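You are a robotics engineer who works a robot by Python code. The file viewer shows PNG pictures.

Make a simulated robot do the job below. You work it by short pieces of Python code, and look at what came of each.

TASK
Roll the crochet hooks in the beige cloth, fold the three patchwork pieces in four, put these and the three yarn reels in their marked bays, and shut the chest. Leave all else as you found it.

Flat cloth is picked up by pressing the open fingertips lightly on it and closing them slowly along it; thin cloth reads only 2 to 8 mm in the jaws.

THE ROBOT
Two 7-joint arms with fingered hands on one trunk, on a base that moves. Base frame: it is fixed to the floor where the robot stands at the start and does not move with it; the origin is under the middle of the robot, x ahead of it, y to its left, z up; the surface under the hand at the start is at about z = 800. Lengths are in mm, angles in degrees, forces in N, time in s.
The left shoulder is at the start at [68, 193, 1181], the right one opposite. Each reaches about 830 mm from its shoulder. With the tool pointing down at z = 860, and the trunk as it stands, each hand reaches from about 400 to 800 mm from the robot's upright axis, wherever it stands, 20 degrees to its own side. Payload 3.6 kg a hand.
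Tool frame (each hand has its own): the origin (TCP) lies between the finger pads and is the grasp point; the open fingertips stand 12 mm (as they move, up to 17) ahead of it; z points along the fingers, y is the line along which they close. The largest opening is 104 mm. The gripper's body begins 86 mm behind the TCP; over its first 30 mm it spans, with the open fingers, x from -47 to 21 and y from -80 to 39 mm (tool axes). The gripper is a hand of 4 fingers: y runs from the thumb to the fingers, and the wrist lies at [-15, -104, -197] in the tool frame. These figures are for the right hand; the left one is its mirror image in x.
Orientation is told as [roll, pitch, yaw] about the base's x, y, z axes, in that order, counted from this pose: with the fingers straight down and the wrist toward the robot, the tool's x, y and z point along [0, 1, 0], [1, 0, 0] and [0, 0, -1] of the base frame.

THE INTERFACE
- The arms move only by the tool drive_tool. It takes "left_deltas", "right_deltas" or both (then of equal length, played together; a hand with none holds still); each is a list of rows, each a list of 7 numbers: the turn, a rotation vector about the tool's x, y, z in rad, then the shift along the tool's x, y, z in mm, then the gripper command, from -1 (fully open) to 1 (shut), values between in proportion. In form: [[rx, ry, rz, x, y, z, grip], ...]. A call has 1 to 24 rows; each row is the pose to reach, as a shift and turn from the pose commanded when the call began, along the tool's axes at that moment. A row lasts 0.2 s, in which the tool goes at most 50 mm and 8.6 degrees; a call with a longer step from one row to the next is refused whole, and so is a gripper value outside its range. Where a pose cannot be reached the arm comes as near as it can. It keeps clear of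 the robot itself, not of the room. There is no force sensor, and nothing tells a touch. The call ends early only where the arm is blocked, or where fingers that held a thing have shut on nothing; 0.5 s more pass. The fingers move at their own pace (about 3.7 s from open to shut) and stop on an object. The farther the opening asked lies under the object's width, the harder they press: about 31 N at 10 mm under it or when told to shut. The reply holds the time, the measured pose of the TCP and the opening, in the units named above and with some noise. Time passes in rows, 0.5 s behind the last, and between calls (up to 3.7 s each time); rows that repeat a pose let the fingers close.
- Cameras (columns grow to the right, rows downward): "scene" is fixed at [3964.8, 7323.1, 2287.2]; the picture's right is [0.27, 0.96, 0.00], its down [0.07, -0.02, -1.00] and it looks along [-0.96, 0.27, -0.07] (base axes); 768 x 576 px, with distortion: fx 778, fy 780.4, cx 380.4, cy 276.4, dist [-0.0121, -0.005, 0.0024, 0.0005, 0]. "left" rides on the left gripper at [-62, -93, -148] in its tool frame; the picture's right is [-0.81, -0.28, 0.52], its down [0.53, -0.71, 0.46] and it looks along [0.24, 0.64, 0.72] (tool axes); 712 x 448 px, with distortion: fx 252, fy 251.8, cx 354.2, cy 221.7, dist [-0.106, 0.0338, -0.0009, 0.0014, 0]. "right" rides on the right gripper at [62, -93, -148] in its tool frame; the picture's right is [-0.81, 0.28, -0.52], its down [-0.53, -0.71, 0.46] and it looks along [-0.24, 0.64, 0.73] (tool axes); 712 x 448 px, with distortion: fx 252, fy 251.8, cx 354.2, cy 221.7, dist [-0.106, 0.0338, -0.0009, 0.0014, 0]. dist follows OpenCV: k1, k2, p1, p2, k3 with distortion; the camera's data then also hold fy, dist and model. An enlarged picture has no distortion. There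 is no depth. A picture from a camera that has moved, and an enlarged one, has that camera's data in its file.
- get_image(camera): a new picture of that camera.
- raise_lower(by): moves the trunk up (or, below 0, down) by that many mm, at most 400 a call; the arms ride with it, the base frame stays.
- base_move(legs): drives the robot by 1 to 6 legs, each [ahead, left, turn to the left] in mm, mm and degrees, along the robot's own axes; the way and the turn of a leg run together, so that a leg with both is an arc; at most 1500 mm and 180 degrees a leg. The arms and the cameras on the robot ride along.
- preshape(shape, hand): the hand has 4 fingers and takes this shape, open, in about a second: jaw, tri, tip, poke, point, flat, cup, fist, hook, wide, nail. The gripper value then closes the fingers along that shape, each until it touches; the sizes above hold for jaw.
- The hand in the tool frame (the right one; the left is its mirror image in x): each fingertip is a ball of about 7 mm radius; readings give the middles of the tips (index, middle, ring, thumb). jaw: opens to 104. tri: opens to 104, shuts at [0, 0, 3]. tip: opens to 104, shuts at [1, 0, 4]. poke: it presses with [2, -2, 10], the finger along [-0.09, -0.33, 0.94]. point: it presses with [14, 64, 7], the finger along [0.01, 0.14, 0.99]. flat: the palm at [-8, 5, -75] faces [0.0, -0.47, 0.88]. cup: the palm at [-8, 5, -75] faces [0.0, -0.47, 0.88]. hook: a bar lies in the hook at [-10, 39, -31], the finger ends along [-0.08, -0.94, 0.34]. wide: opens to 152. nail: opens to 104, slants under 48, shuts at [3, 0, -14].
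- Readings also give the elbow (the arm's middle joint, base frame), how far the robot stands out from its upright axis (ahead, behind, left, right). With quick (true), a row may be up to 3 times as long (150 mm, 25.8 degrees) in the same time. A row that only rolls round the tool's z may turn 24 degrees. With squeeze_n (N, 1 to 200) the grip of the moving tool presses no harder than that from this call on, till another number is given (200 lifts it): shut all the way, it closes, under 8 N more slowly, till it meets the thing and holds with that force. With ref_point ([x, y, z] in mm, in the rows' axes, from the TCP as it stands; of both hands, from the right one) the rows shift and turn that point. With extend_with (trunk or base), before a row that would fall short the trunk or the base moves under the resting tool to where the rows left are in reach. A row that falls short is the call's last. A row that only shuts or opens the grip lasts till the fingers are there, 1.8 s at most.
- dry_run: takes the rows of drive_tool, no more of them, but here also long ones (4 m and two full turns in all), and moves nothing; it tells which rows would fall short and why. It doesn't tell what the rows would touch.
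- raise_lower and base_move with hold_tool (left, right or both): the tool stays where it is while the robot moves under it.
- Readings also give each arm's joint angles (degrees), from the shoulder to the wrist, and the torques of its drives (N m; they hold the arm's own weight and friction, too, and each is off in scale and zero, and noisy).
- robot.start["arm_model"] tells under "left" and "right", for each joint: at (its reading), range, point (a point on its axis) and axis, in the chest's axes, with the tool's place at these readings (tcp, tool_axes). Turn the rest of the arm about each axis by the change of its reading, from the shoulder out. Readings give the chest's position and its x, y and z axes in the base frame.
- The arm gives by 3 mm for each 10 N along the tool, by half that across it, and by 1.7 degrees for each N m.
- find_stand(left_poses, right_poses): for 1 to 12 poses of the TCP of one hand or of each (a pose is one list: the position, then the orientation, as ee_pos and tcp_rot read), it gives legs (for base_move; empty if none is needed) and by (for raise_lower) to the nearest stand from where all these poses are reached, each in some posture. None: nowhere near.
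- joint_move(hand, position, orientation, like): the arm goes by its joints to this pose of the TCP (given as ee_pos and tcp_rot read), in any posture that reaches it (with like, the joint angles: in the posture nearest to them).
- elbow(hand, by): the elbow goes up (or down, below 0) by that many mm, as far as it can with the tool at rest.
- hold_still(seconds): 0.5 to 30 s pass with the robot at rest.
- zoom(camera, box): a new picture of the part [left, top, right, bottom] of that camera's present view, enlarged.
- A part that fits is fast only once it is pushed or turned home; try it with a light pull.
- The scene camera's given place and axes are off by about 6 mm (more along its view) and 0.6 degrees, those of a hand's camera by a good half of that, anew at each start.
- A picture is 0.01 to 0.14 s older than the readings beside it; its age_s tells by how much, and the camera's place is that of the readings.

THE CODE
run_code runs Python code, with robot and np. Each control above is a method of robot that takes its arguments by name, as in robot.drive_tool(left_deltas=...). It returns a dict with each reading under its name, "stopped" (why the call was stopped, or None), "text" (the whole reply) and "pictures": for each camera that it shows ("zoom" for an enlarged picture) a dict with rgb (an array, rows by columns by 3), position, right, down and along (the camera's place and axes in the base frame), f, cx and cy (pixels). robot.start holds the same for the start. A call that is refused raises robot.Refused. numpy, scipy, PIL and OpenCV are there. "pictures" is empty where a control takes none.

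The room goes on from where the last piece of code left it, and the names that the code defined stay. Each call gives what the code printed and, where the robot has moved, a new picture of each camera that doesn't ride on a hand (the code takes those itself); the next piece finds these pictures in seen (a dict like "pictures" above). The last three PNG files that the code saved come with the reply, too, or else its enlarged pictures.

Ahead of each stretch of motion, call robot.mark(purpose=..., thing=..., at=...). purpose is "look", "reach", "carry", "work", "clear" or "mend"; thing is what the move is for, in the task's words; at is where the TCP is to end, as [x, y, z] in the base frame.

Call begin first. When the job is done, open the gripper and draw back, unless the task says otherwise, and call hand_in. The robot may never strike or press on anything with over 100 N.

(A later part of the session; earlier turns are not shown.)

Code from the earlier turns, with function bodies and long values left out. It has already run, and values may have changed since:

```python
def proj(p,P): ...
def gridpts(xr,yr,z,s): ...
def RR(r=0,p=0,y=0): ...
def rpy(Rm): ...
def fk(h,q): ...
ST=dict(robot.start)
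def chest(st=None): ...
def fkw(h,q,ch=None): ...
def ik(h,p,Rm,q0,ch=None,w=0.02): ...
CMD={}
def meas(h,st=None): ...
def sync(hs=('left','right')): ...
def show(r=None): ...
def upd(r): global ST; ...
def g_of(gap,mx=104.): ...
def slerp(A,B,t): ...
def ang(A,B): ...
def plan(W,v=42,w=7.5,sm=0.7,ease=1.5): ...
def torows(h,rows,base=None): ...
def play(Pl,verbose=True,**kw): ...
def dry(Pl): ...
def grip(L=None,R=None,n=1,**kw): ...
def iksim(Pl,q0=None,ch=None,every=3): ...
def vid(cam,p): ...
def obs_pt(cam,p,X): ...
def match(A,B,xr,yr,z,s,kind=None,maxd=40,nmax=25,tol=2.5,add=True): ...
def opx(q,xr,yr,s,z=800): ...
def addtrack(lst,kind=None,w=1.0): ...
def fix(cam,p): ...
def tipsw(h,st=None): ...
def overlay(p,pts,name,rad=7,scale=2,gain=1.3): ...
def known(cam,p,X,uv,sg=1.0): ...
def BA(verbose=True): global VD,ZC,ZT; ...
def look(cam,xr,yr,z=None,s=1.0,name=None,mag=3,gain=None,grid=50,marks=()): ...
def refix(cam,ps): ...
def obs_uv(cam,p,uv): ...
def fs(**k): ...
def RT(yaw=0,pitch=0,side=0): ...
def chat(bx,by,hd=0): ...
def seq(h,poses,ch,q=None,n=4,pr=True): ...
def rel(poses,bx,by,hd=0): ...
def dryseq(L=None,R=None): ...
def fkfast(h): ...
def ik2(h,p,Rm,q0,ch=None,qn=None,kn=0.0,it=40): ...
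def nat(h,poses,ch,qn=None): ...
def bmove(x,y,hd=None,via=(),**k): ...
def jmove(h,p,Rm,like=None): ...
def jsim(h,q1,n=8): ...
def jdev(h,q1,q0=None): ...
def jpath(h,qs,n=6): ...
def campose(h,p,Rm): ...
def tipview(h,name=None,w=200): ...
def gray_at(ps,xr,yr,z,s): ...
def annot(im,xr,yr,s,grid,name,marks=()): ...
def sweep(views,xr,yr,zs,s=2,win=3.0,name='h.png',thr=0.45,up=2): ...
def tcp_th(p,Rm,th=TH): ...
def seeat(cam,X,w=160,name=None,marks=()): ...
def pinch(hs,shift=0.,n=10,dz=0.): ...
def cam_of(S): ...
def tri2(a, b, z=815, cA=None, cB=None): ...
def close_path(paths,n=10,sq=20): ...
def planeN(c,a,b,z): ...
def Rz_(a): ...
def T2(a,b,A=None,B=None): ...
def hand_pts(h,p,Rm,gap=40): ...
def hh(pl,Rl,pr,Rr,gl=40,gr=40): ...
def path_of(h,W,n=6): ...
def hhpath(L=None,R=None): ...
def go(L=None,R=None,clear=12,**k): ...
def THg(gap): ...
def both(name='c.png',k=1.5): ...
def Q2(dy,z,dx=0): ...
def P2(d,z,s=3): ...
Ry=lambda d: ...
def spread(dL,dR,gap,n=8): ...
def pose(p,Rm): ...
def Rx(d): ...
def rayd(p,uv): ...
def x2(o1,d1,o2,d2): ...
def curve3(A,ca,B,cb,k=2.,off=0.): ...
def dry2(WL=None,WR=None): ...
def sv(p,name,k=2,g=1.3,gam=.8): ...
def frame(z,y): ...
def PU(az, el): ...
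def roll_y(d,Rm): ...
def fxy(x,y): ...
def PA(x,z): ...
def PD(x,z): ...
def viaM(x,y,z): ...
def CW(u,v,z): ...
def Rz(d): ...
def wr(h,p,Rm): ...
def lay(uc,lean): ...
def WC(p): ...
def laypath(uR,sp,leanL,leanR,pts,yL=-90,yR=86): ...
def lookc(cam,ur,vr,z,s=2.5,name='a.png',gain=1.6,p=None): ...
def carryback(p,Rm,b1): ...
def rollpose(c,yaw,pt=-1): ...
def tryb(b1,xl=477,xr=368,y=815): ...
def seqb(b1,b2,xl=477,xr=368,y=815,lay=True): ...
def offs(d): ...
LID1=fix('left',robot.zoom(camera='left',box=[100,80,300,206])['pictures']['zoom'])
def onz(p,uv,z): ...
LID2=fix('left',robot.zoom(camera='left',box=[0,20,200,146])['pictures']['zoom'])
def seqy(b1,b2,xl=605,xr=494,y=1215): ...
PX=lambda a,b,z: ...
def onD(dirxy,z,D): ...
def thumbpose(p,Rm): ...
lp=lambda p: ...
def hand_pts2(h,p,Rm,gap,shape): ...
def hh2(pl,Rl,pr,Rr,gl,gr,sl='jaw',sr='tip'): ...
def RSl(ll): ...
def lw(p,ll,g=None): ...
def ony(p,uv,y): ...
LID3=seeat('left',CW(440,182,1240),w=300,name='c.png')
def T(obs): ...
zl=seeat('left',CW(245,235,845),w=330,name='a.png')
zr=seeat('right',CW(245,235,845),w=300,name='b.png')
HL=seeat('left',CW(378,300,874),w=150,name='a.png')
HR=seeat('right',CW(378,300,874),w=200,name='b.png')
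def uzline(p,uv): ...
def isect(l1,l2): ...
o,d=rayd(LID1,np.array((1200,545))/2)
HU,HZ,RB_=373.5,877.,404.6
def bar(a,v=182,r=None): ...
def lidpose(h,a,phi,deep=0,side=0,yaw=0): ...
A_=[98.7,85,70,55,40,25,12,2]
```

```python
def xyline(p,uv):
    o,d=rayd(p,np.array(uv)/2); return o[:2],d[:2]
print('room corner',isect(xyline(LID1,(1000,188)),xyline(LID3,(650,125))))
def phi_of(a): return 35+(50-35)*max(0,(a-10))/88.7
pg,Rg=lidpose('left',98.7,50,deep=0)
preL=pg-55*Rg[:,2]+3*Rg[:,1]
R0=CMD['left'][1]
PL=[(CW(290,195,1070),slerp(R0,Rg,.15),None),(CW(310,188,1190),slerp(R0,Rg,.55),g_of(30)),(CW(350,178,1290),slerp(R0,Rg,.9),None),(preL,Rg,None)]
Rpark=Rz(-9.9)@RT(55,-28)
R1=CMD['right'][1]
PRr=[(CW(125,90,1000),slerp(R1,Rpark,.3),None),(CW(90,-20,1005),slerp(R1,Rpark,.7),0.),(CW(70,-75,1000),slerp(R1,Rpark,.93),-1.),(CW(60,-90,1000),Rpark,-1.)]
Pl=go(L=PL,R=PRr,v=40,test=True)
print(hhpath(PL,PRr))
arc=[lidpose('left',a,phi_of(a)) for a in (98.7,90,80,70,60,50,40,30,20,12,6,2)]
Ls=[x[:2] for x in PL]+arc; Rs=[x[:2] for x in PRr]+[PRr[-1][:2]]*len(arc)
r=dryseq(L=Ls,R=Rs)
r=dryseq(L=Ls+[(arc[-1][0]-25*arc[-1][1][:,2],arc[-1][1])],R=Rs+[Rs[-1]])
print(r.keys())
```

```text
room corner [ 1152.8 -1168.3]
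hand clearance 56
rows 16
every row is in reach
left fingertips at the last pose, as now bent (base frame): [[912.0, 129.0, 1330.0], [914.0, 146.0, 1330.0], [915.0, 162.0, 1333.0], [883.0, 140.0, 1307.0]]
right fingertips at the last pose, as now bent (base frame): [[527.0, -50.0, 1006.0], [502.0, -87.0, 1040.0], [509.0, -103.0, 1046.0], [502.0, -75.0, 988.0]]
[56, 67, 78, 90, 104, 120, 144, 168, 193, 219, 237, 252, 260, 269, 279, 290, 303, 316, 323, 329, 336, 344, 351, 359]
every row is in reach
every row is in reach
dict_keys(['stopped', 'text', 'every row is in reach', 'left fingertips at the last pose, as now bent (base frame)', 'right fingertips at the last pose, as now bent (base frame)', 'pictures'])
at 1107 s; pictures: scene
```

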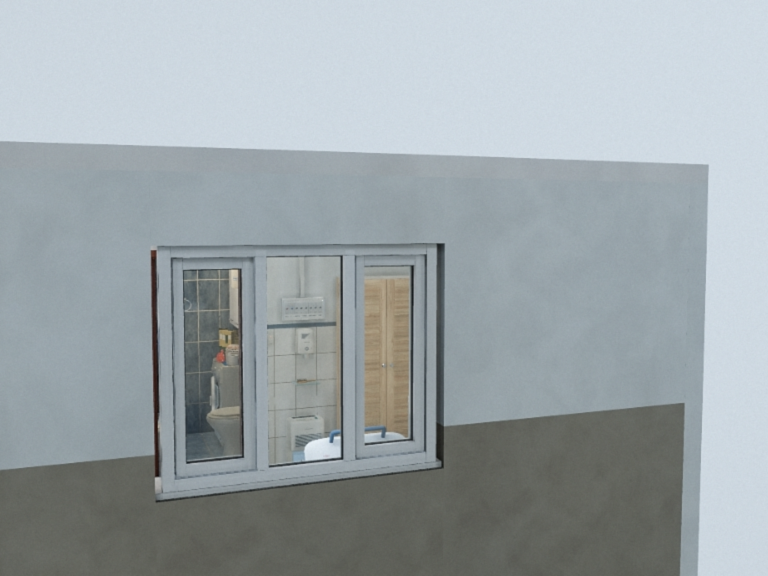

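```python
def lidclear(p,Rm,gap,a=96.7,h='left'):
    P_,r_=hand_pts2(h,p,Rm,gap,'jaw'); Q=np.array([WC(x) for x in P_])
    er=np.array([-np.cos(np.radians(a)),np.sin(np.radians(a))]); et=np.array([np.sin(np.radians(a)),np.cos(np.radians(a))])
    d=Q[:,[0,2]]-[HU,HZ]; rr=d@er; tt=d@et
    dr=np.maximum(rr-374,0); dt=np.maximum(np.maximum(-tt,tt-28),0)
    return float((np.hypot(dr,dt)-r_).min())
print([round(lidclear(x[0],x[1],30)) for x in Pl['left']])
print('at grip',lidclear(pg+3*Rg[:,1],Rg,30),lidclear(pg,Rg,10),[round(lidclear(*lidpose('left',a,phi_of(a)),10,a-2)) for a in (80,60,40,20,2)])
if min(lidclear(x[0],x[1],30) for x in Pl['left'])>25:
    robot.mark(purpose='reach',thing='chest lid handle',at=[float(x) for x in pg])
    go(L=PL,R=PRr,v=40)
    show(); both('now.png',1.4)
    HB1=seeat('left',bar(98.7),w=260,name='a.png')
```

```text
[65, 65, 66, 65, 64, 63, 61, 61, 59, 56, 52, 50, 55, 59, 54, 54]
at grip 4.104504778828527 9.198914082428928 [11, 14, 18, 15, 12]
NOTE ["left joints allow a turn about the tool's z of: [40.0, -20.0]", "right joints allow a turn about the tool's z of: [20.0, -150.0]"]
left rows 16 at [ 896.   138.4 1321.6] [-0.2, -39.6, -9.7] err [-0.6  0.   0.6] 0.4 gap 32.1 q [132, -3, -64, 37, 28, -58, 46]
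right rows 16 at [ 513.6  -63.1 1000.2] [0.1, -28.2, 44.9] err [-1.  -0.1  0.2] 0.3 gap 98.6 q [86, 93, -72, 110, 152, -38, -78]
t 1111.1 stopped None base [133.3, 303.9, -11.6] chest [179.2, 294.3, 1195.7] bow 26.6
  left [896.0, 138.4, 1321.6] [-0.2, -39.6, -9.7] gap 32.1 jaw q [131.8, -3.1, -64.3, 37.4, 27.9, -58.2, 45.9] elb [517.0, 378.0, 1281.0]
  right [513.6, -63.1, 1000.2] [0.1, -28.2, 44.9] gap 98.6 tip q [85.8, 92.7, -72.0, 110.3, 152.4, -38.3, -78.2] elb [111.0, -208.0, 1188.0]
at 1111 s; pictures: scene, now.png, a.png
```

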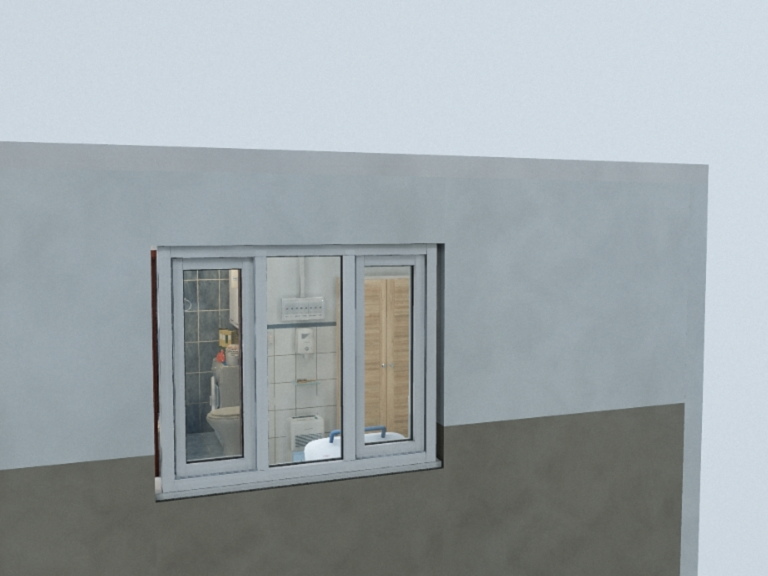

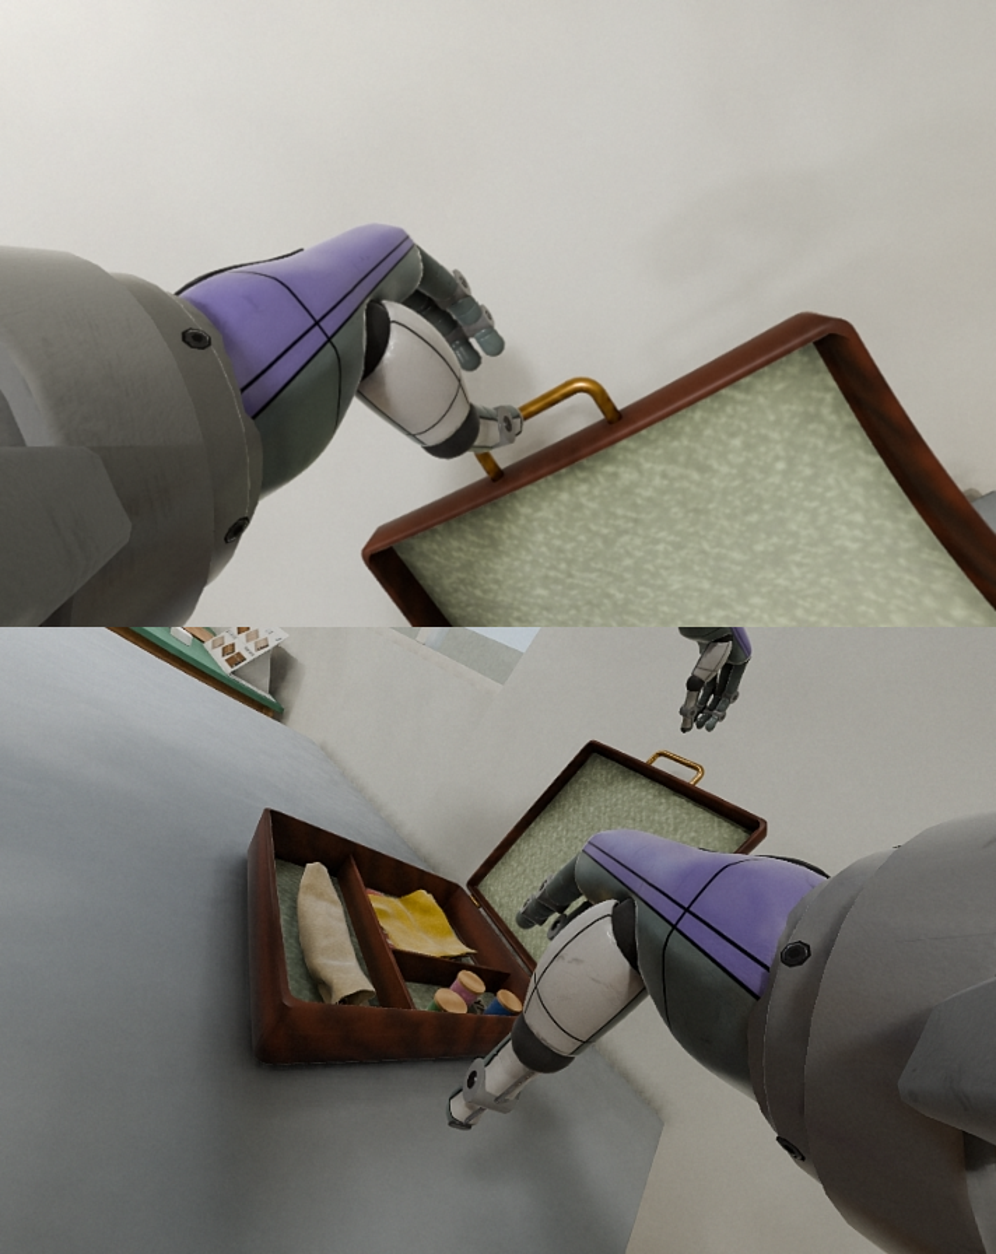

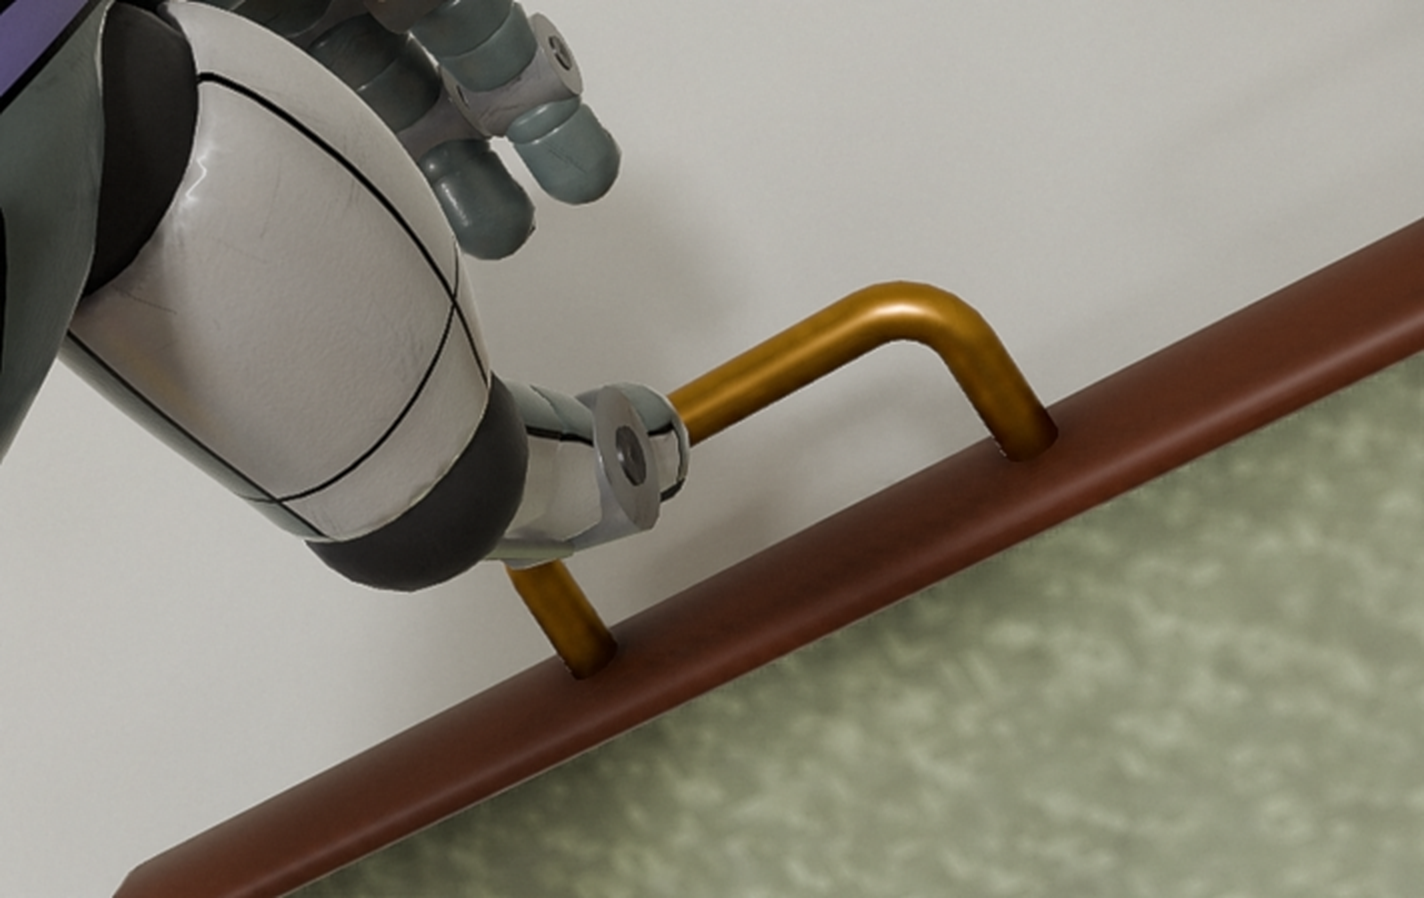

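```python
HB2=seeat('right',bar(98.7),w=130,name='a.png')
CH=seeat('right',CW(180,180,850),w=260,name='b.png')
HG=seeat('right',CW(374,300,877),w=120,name='c.png')
```

```text
at 1111 s; pictures: a.png, b.png, c.png
```

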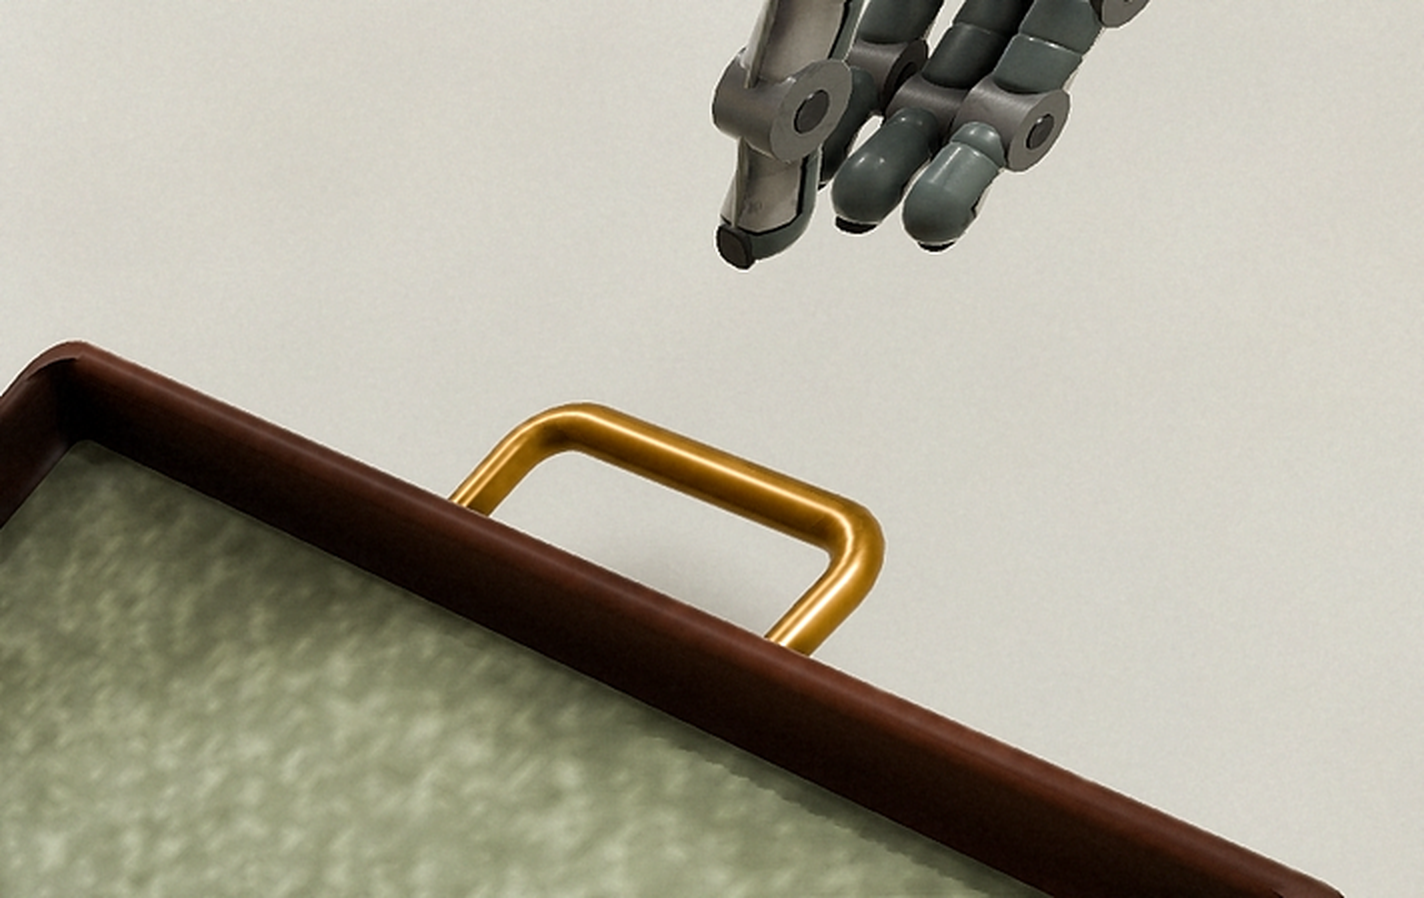

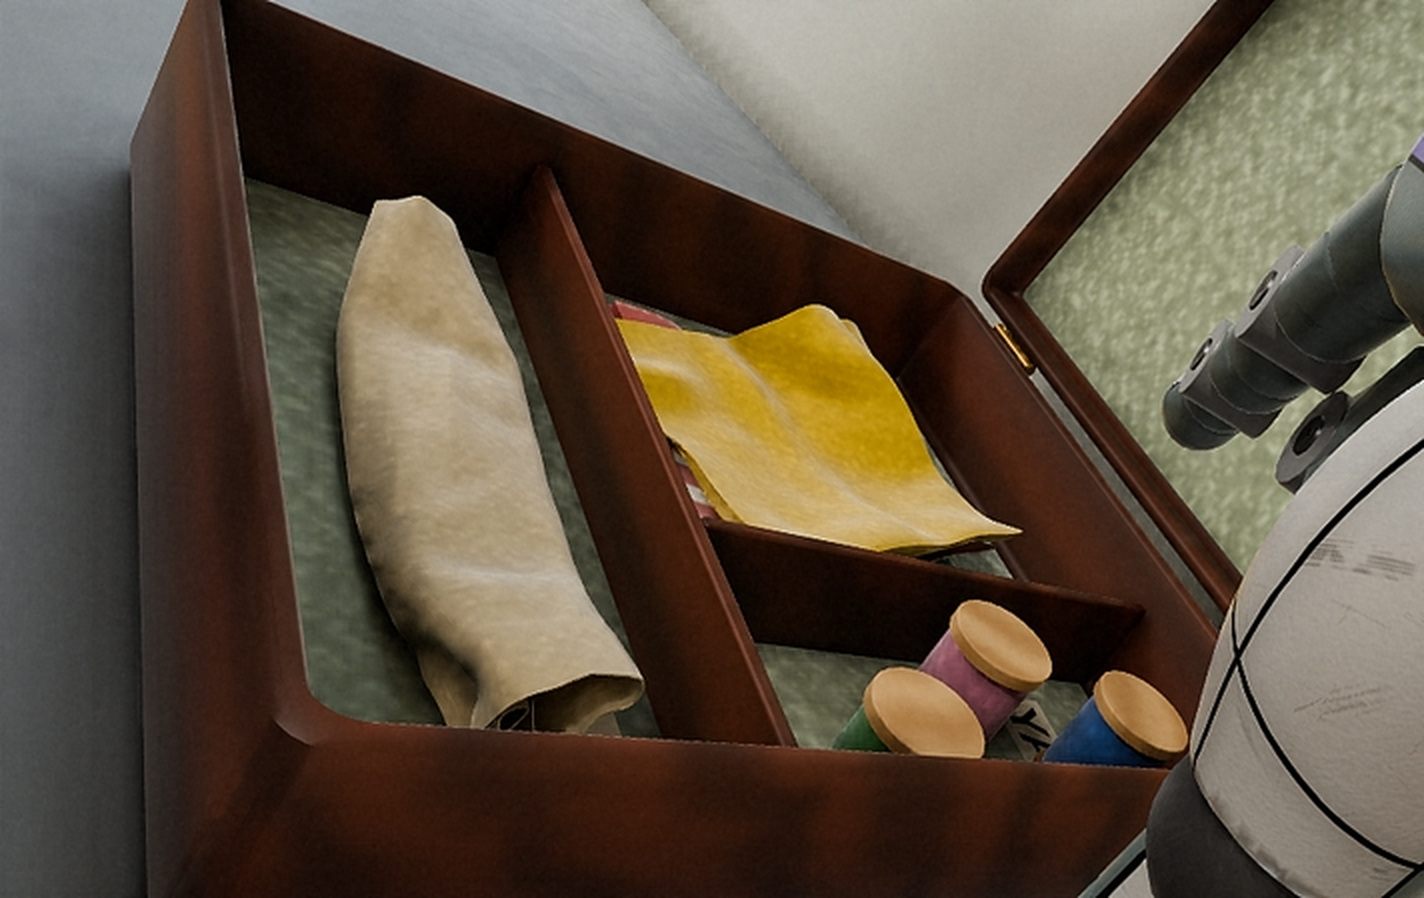

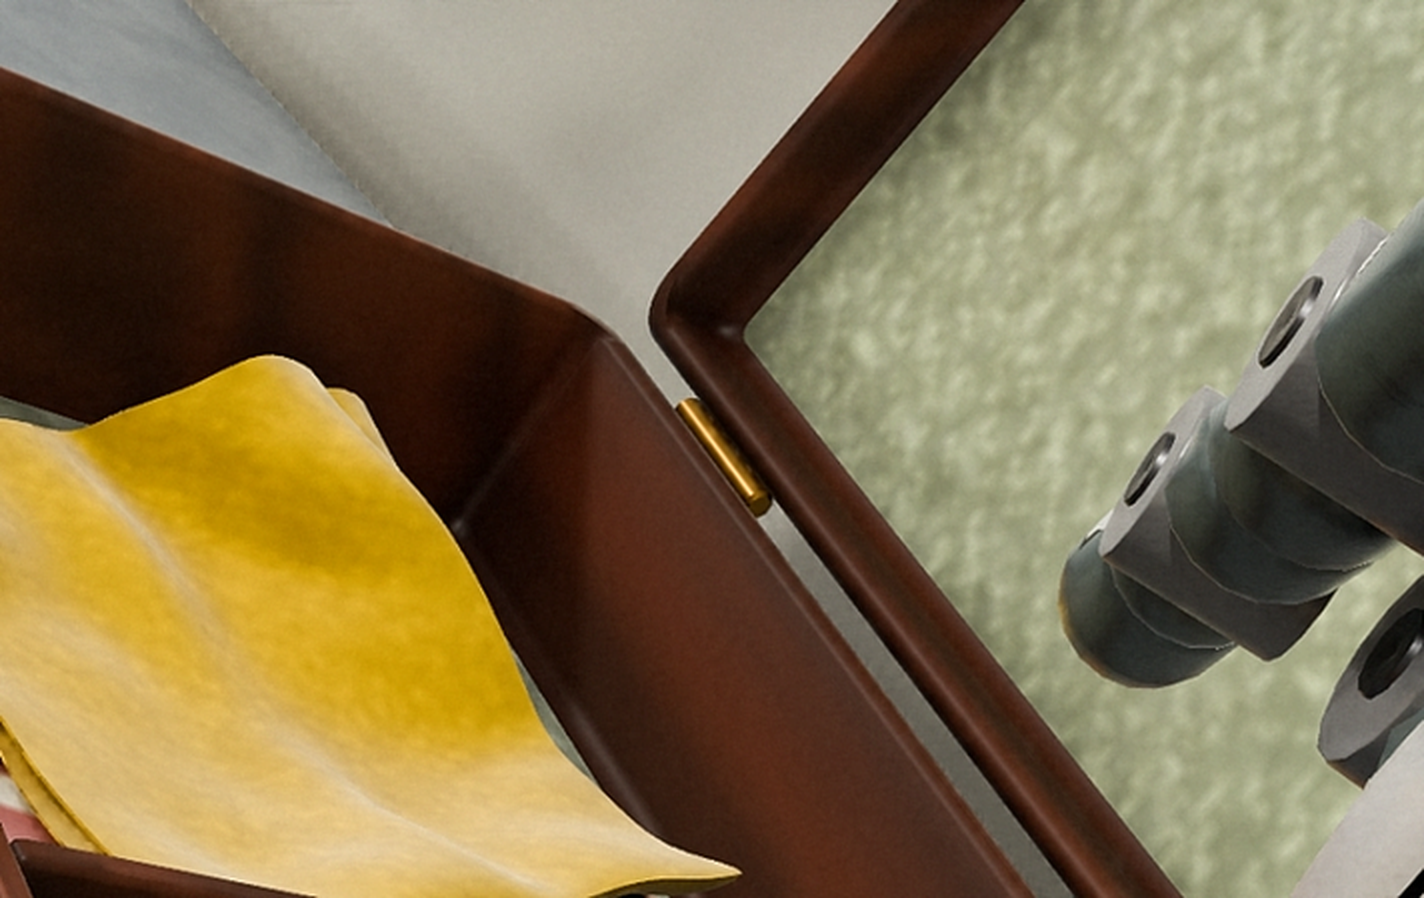

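```python
print('hinge pin end',T([(HL,(664,450)),(HG,(760,503))]))
print('bar corner R',T([(HB1,(912,311)),(HB2,(855,533))]),T([(HB1,(912,311)),(HB2,(855,533)),(LID3,(170,264)),(LID2,(205,337))]))
for a in ((700,410),(820,343)):
    for b in ((640,445),(780,500)):
        print(isect(uzline(HB1,a),uzline(HB2,b)))
print('legs',[WC(onz(HB1,np.array(u)/2,1246)).round(1) for u in ((1028,440),(592,660))])
tp=tipsw('left'); print([WC(t).round(1) for t in tp])
print([ (proj(HB2,t)[:2]*2).round(0) for t in tp],[ (proj(HB1,t)[:2]*2).round(0) for t in tp])
overlay(HB1,[bar(98.7,v) for v in (150,170,190)]+list(tp),'a.png',rad=5,gain=1); overlay(HB2,[bar(98.7,v) for v in (150,182,214)]+list(tp),'b.png',rad=5)
```

```text
hinge pin end (array([373.7, 281.9, 877.9]), [1.1, 1.1])
bar corner R (array([ 435.7,  140.3, 1277.2]), [0.1, 0.1]) (array([ 437.2,  141. , 1277.1]), [0.7, 0.7, 0.4, 0.7])
[ 438.  1278.7]
[ 438.  1278.7]
[ 438.3 1278.8]
[ 438.2 1278.8]
legs [array([ 436.5,  136.6, 1246. ]), array([ 436.3,  227.9, 1246. ])]
[array([ 420.3,  168.5, 1332.6]), array([ 420.6,  185.1, 1332.7]), array([ 418.2,  200.3, 1335.2]), array([ 385.1,  173.9, 1305.7])]
[array([934., 196.]), array([866., 177.]), array([812., 140.]), array([767., 203.])] [array([575., 165.]), array([490., 217.]), array([401., 257.]), array([623., 440.])]
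at 1111 s; pictures: a.png, b.png
```

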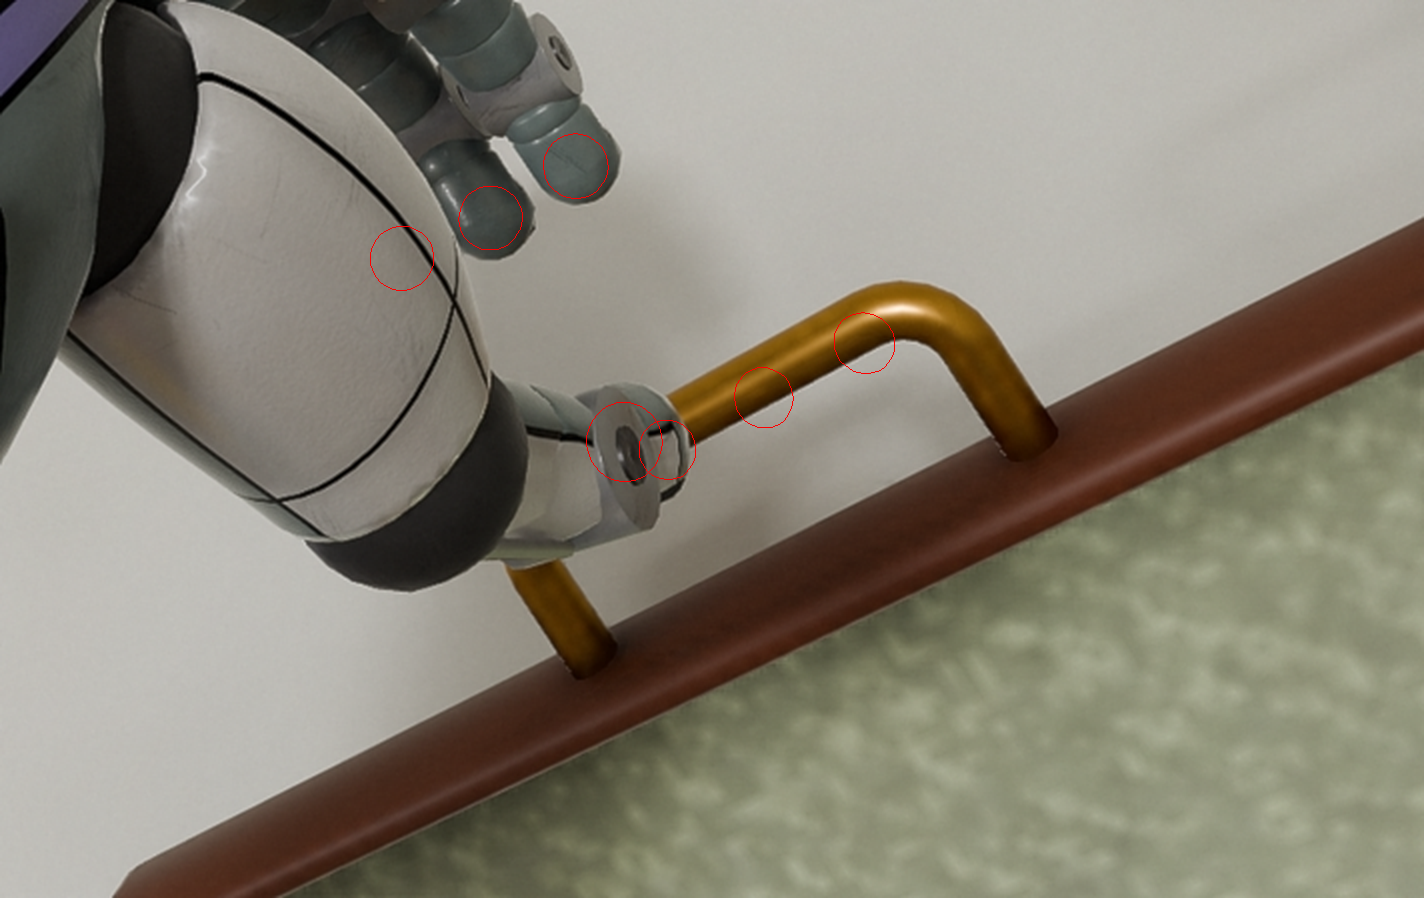

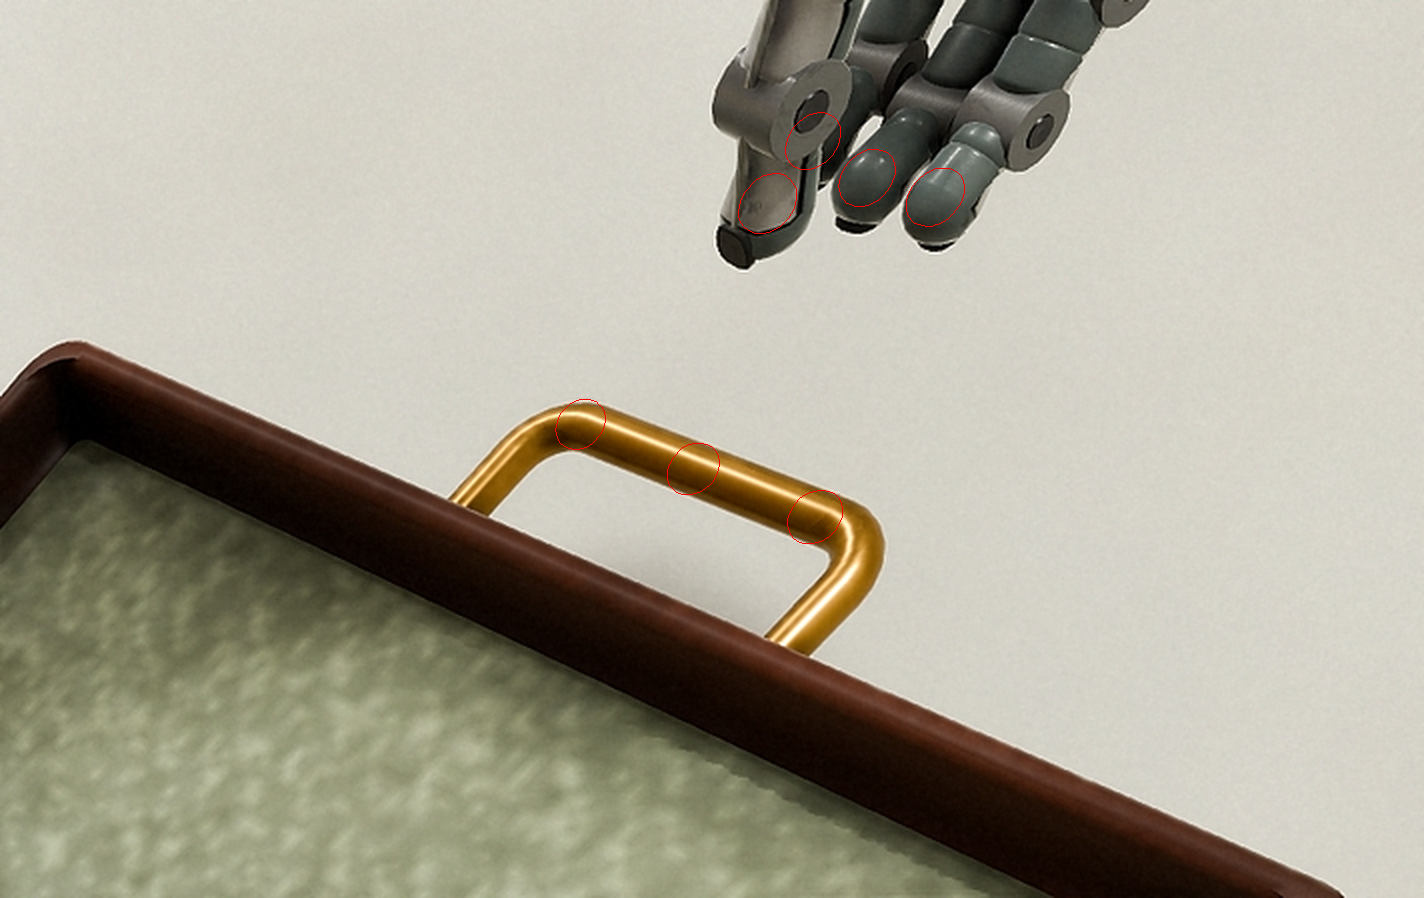

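```python
HU,HZ=373.7,877.5; RB_=float(np.hypot(438.1-HU,1278.9-HZ)); A0=float(np.degrees(np.arctan2(1278.9-HZ,HU-438.1))); print(RB_,A0)
def phi_of(a): return 35+(49-35)*max(0,(a-10))/(A0-10)
DEEP=2
pg,Rg=lidpose('left',A0,phi_of(A0),deep=DEEP)
pin=pg+3*Rg[:,1]
r=dryseq(L=[(pin,Rg)]+[lidpose('left',a,phi_of(a),deep=DEEP) for a in (90,80,70,60,50,40,30,20,12,6,1.5)])
if 'every row is in reach' in r['text']:
    robot.mark(purpose='reach',thing='chest lid handle',at=[float(x) for x in pg])
    go(L=[(pin-22*Rg[:,2],Rg,None),(pin,Rg,None)],v=16)
    a0=seeat('right',bar(A0),w=130,name='c.png')
    close_path({'left':(pg,None)},n=5,sq=10)
    show()
    HB3=seeat('left',bar(A0),w=200,name='a.png'); HB4=seeat('right',bar(A0),w=130,name='b.png')
```

```text
406.53329506942 99.11477038355288
left hand would fall short: row 1 (row 1: the arm is stretched; short by 4.0 mm and 0.0 degrees; another posture of the arm reaches the last pose; with extend_with the robot looks for a place from which the rows are in reach)
at 1111 s; pictures: scene
```

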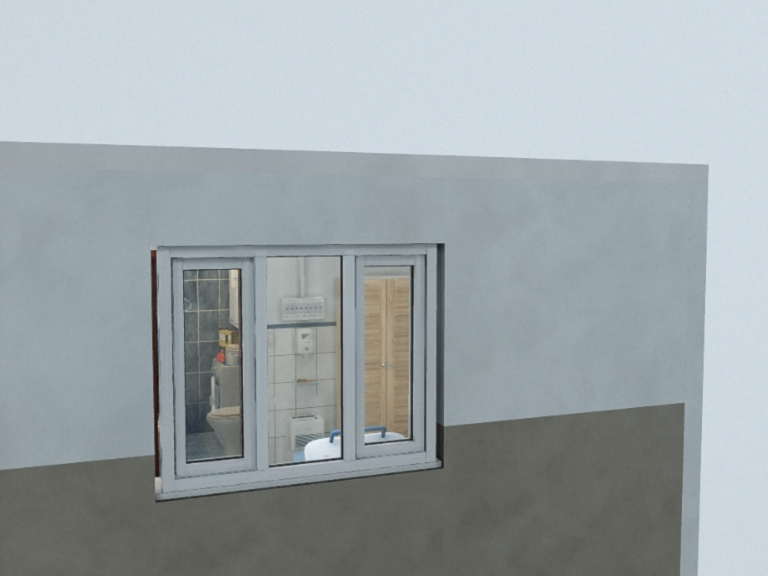

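```python
def phi_of(a): return 35+(46-35)*max(0,(a-10))/(A0-10)
pg,Rg=lidpose('left',A0,phi_of(A0),deep=DEEP)
pin=pg+3*Rg[:,1]
print(lidclear(pin,Rg,32,97.3))
r0=dryseq(L=[(pin+np.array([3,0,0]),Rg)])
r=dryseq(L=[(pin,Rg)]+[lidpose('left',a,phi_of(a),deep=DEEP) for a in (90,80,70,60,50,40,30,20,12,6,1.5)])
if 'every row is in reach' in r['text'] and 'every row is in reach' in r0['text']:
    robot.mark(purpose='reach',thing='chest lid handle',at=[float(x) for x in pg])
    go(L=[(pin-22*Rg[:,2],Rg,g_of(27)),(pin,Rg,None)],v=16)
    a0=seeat('right',bar(A0),w=130,name='c.png')
    close_path({'left':(pg,None)},n=5,sq=10)
    show()
    HB3=seeat('left',bar(A0),w=200,name='a.png'); HB4=seeat('right',bar(A0),w=130,name='b.png')
```

```text
3.2043534174507045
every row is in reach
every row is in reach
NOTE ["left joints allow a turn about the tool's z of: [20.0, 0.0]"]
left rows 6 at [ 936.   131.2 1279.6] [-0.1, -43.7, -9.8] err [ 0.  -0.3  0.1] 0.3 gap 25.7 q [131, -8, -78, 24, 32, -42, 52]
left [934.2, 131.3, 1277.0] gap 7.8 [[-6.5, 6.9, 2.8], [11.0, 7.8, 2.7], [27.0, 7.9, 0.9], [-0.6, -11.4, 2.3]]
t 1116.0 stopped None base [133.3, 303.8, -11.6] chest [179.7, 294.0, 1196.5] bow 26.5
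  left [934.2, 131.3, 1277.0] [0.0, -44.0, -9.8] gap 7.8 jaw q [130.0, -5.3, -78.4, 28.7, 30.0, -44.4, 54.9] elb [515.9, 363.0, 1265.0]
  right [514.3, -63.4, 1000.2] [0.1, -28.2, 44.9] gap 98.6 tip q [85.8, 92.6, -72.0, 110.2, 152.3, -38.2, -78.2] elb [111.0, -208.0, 1188.0]
at 1116 s; pictures: scene, c.png, a.png, b.png
```

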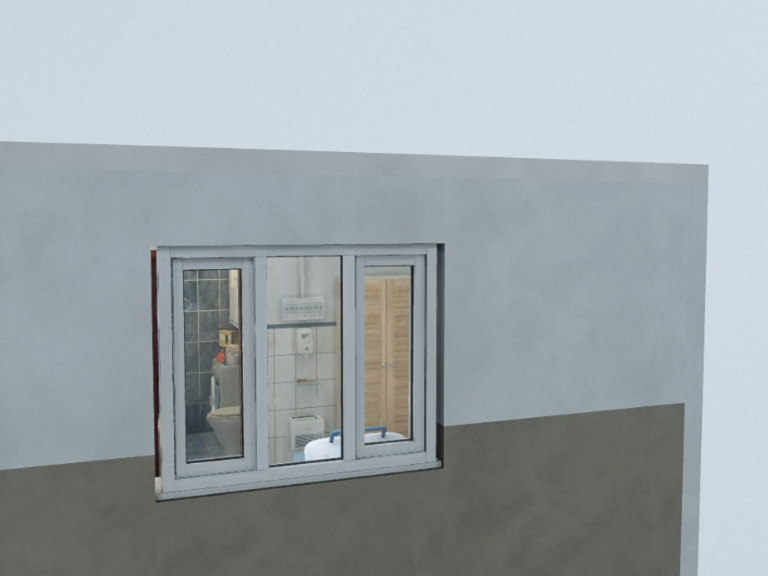

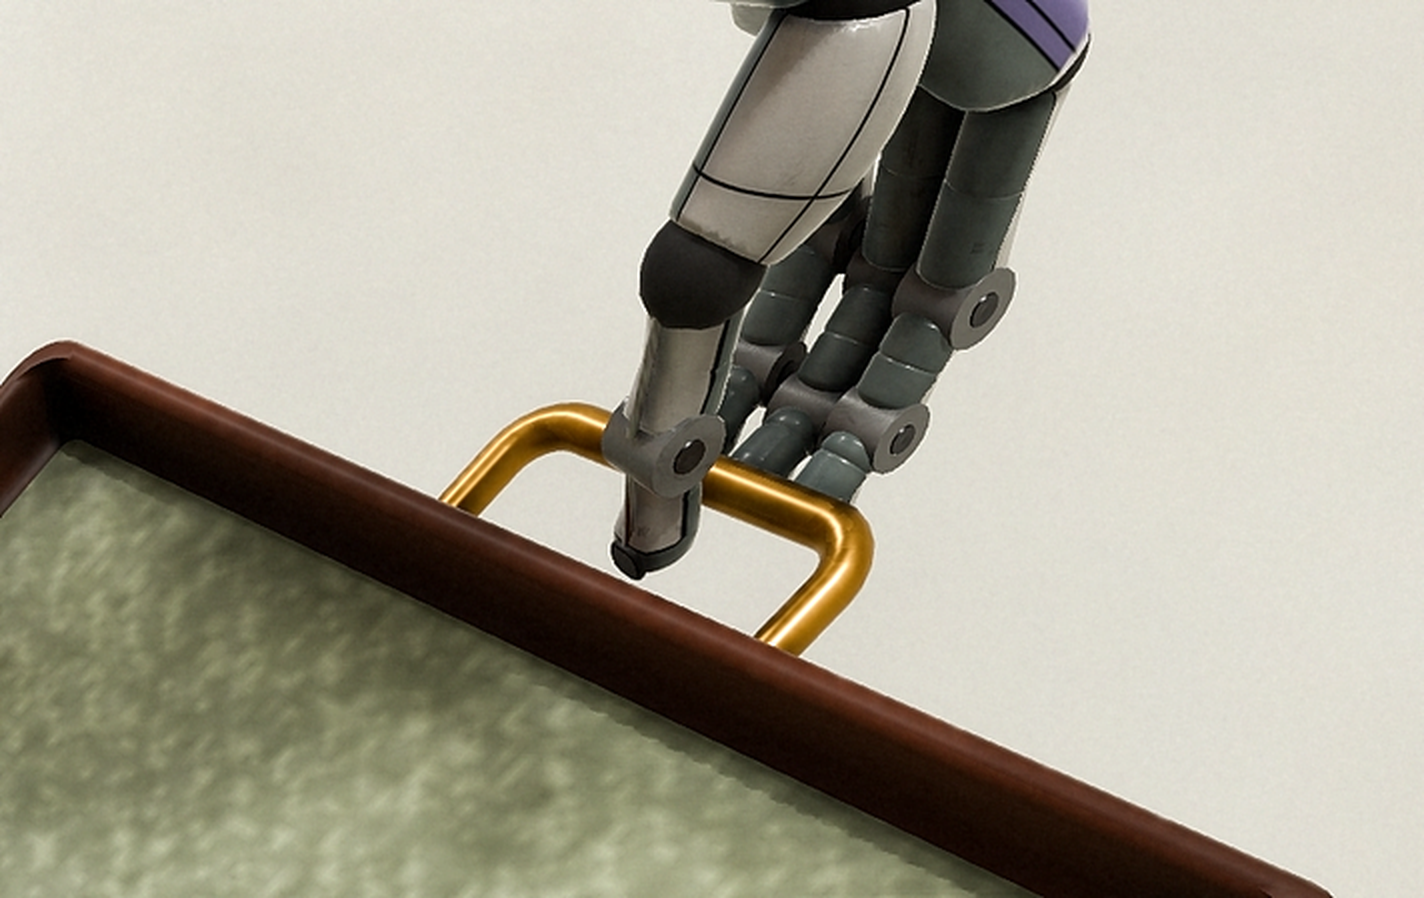

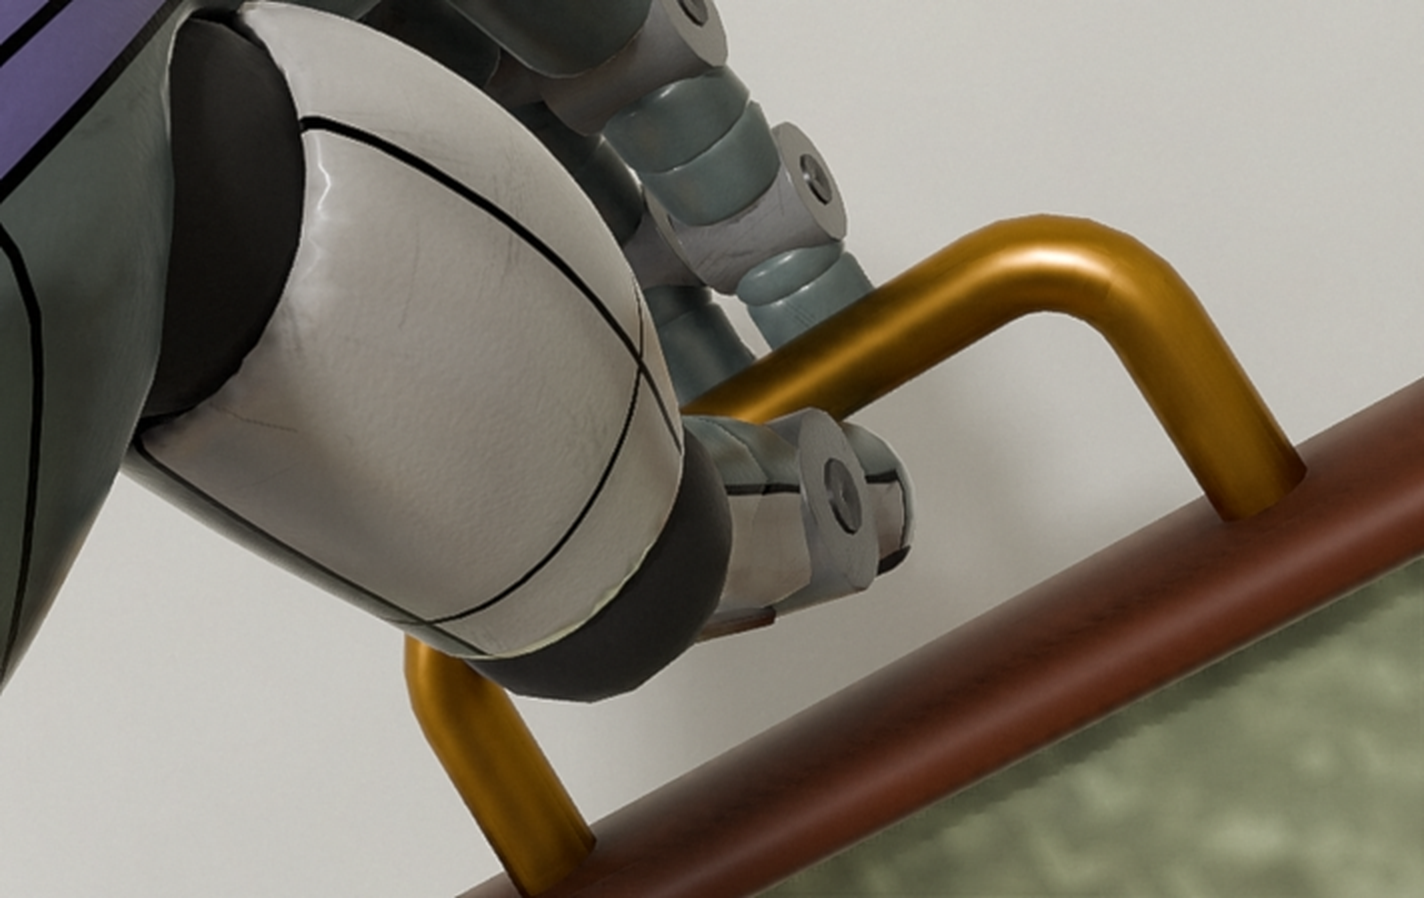

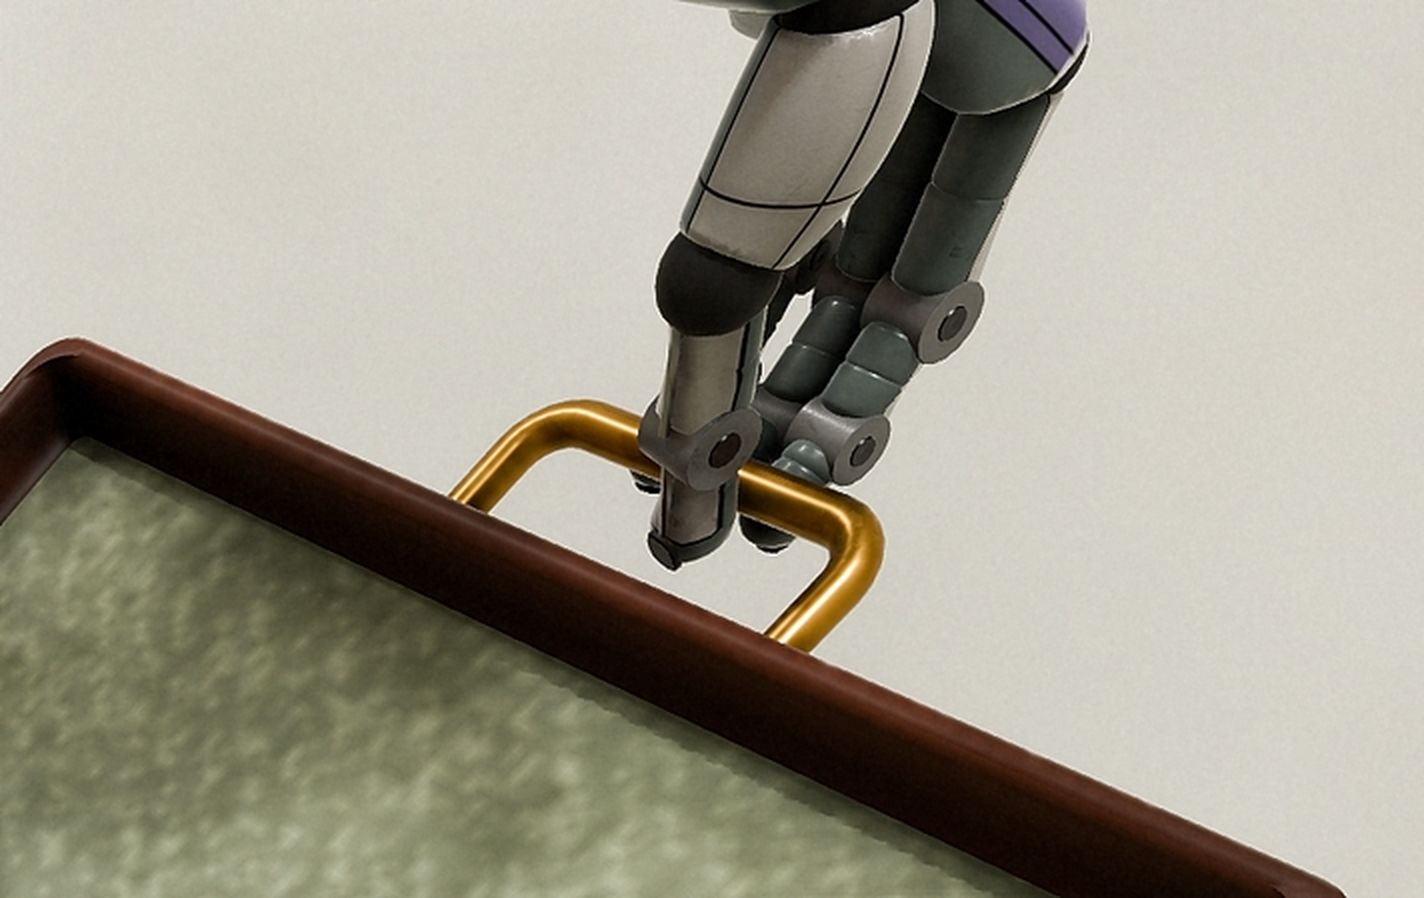

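```python
def arcW(a0,a1,step=2.):
    n=int(np.ceil(abs(a0-a1)/step)); return [lidpose('left',a,phi_of(a),deep=DEEP)+(None,) for a in np.linspace(a0,a1,n+1)[1:]]
def radof(p,Rm):
    q=WC(p-DEEP*Rm[:,2]); return round(float(np.hypot(q[0]-HU,q[2]-HZ)),1),round(float(np.degrees(np.arctan2(q[2]-HZ,HU-q[0]))),1)
W=arcW(A0,55)
Pl=go(L=W,v=22,test=True); rr=[radof(x[0],x[1]) for x in Pl['left']]; print(rr)
tq0=ST.get('left_torques') or [ (k,ST[k]) for k in ST if 'torq' in k]; print(tq0)
if max(abs(x[0]-RB_) for x in rr)<1.2:
    robot.mark(purpose='work',thing='chest lid',at=[float(x) for x in lidpose('left',1.7,35,deep=DEEP)[0]])
    go(L=W,v=22,squeeze_n=15)
    show(); print(ST['left_fingertips'],[ (k,ST[k]) for k in ST if 'torq' in k]); print(radof(np.array(ST['left_ee_pos']),CMD['left'][1]))
    both('now.png',1.4); HB5=seeat('left',bar(55),w=200,name='a.png')
```

```text
hand clearance 230
rows 16
every row is in reach
left fingertips at the last pose, as now bent (base frame): [[646.0, 175.0, 1213.0], [650.0, 192.0, 1214.0], [651.0, 209.0, 1215.0], [635.0, 183.0, 1200.0]]
[(406.4, 98.1), (406.2, 95.3), (406.2, 92.3), (406.2, 89.3), (406.2, 86.2), (406.2, 83.2), (406.2, 80.1), (406.2, 77.1), (406.2, 74.0), (406.2, 71.0), (406.2, 67.9), (406.2, 64.9), (406.2, 61.8), (406.2, 58.8), (406.4, 56.0), (406.5, 55.0)]
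[('left_joint torques', [22.09, 1.99, 3.11, 0.84, -1.11, 1.17, 0.11]), ('right_joint torques', [6.66, 6.08, 7.3, 0.47, 0.56, 0.27, 0.06])]
NOTE ["left joints allow a turn about the tool's z of: [270.0, -10.0]"]
left rows 16 at [ 642.8  183.7 1208.8] [0.0, -49.4, -9.8] err [ 2.   0.7 -0.4] 0.1 gap 5.4 q [127, 21, -84, 127, 17, -109, 90]
t 1119.6 stopped None base [133.3, 303.9, -11.6] chest [181.2, 294.1, 1195.0] bow 26.7
  left [642.8, 183.7, 1208.8] [0.0, -49.4, -9.8] gap 5.4 jaw q [127.1, 20.8, -84.3, 127.3, 16.7, -109.1, 89.6] elb [543.0, 501.0, 1244.0]
  right [515.4, -62.9, 1000.0] [0.1, -28.1, 44.9] gap 98.6 tip q [85.9, 92.7, -71.8, 110.4, 152.2, -38.3, -77.9] elb [111.0, -208.0, 1187.0]
[[-7.1, 7.1, 1.8], [9.6, 7.3, 2.8], [27.3, 7.7, 0.3], [-0.2, -8.5, 1.8]] [('left_joint torques', [16.89, -2.05, 8.98, 0.08, -2.57, 0.5, 0.27]), ('right_joint torques', [6.72, 5.94, 7.58, 0.6, 0.64, 0.21, 0.05])]
(405.2, 55.2)
at 1120 s; pictures: scene, now.png, a.png
```

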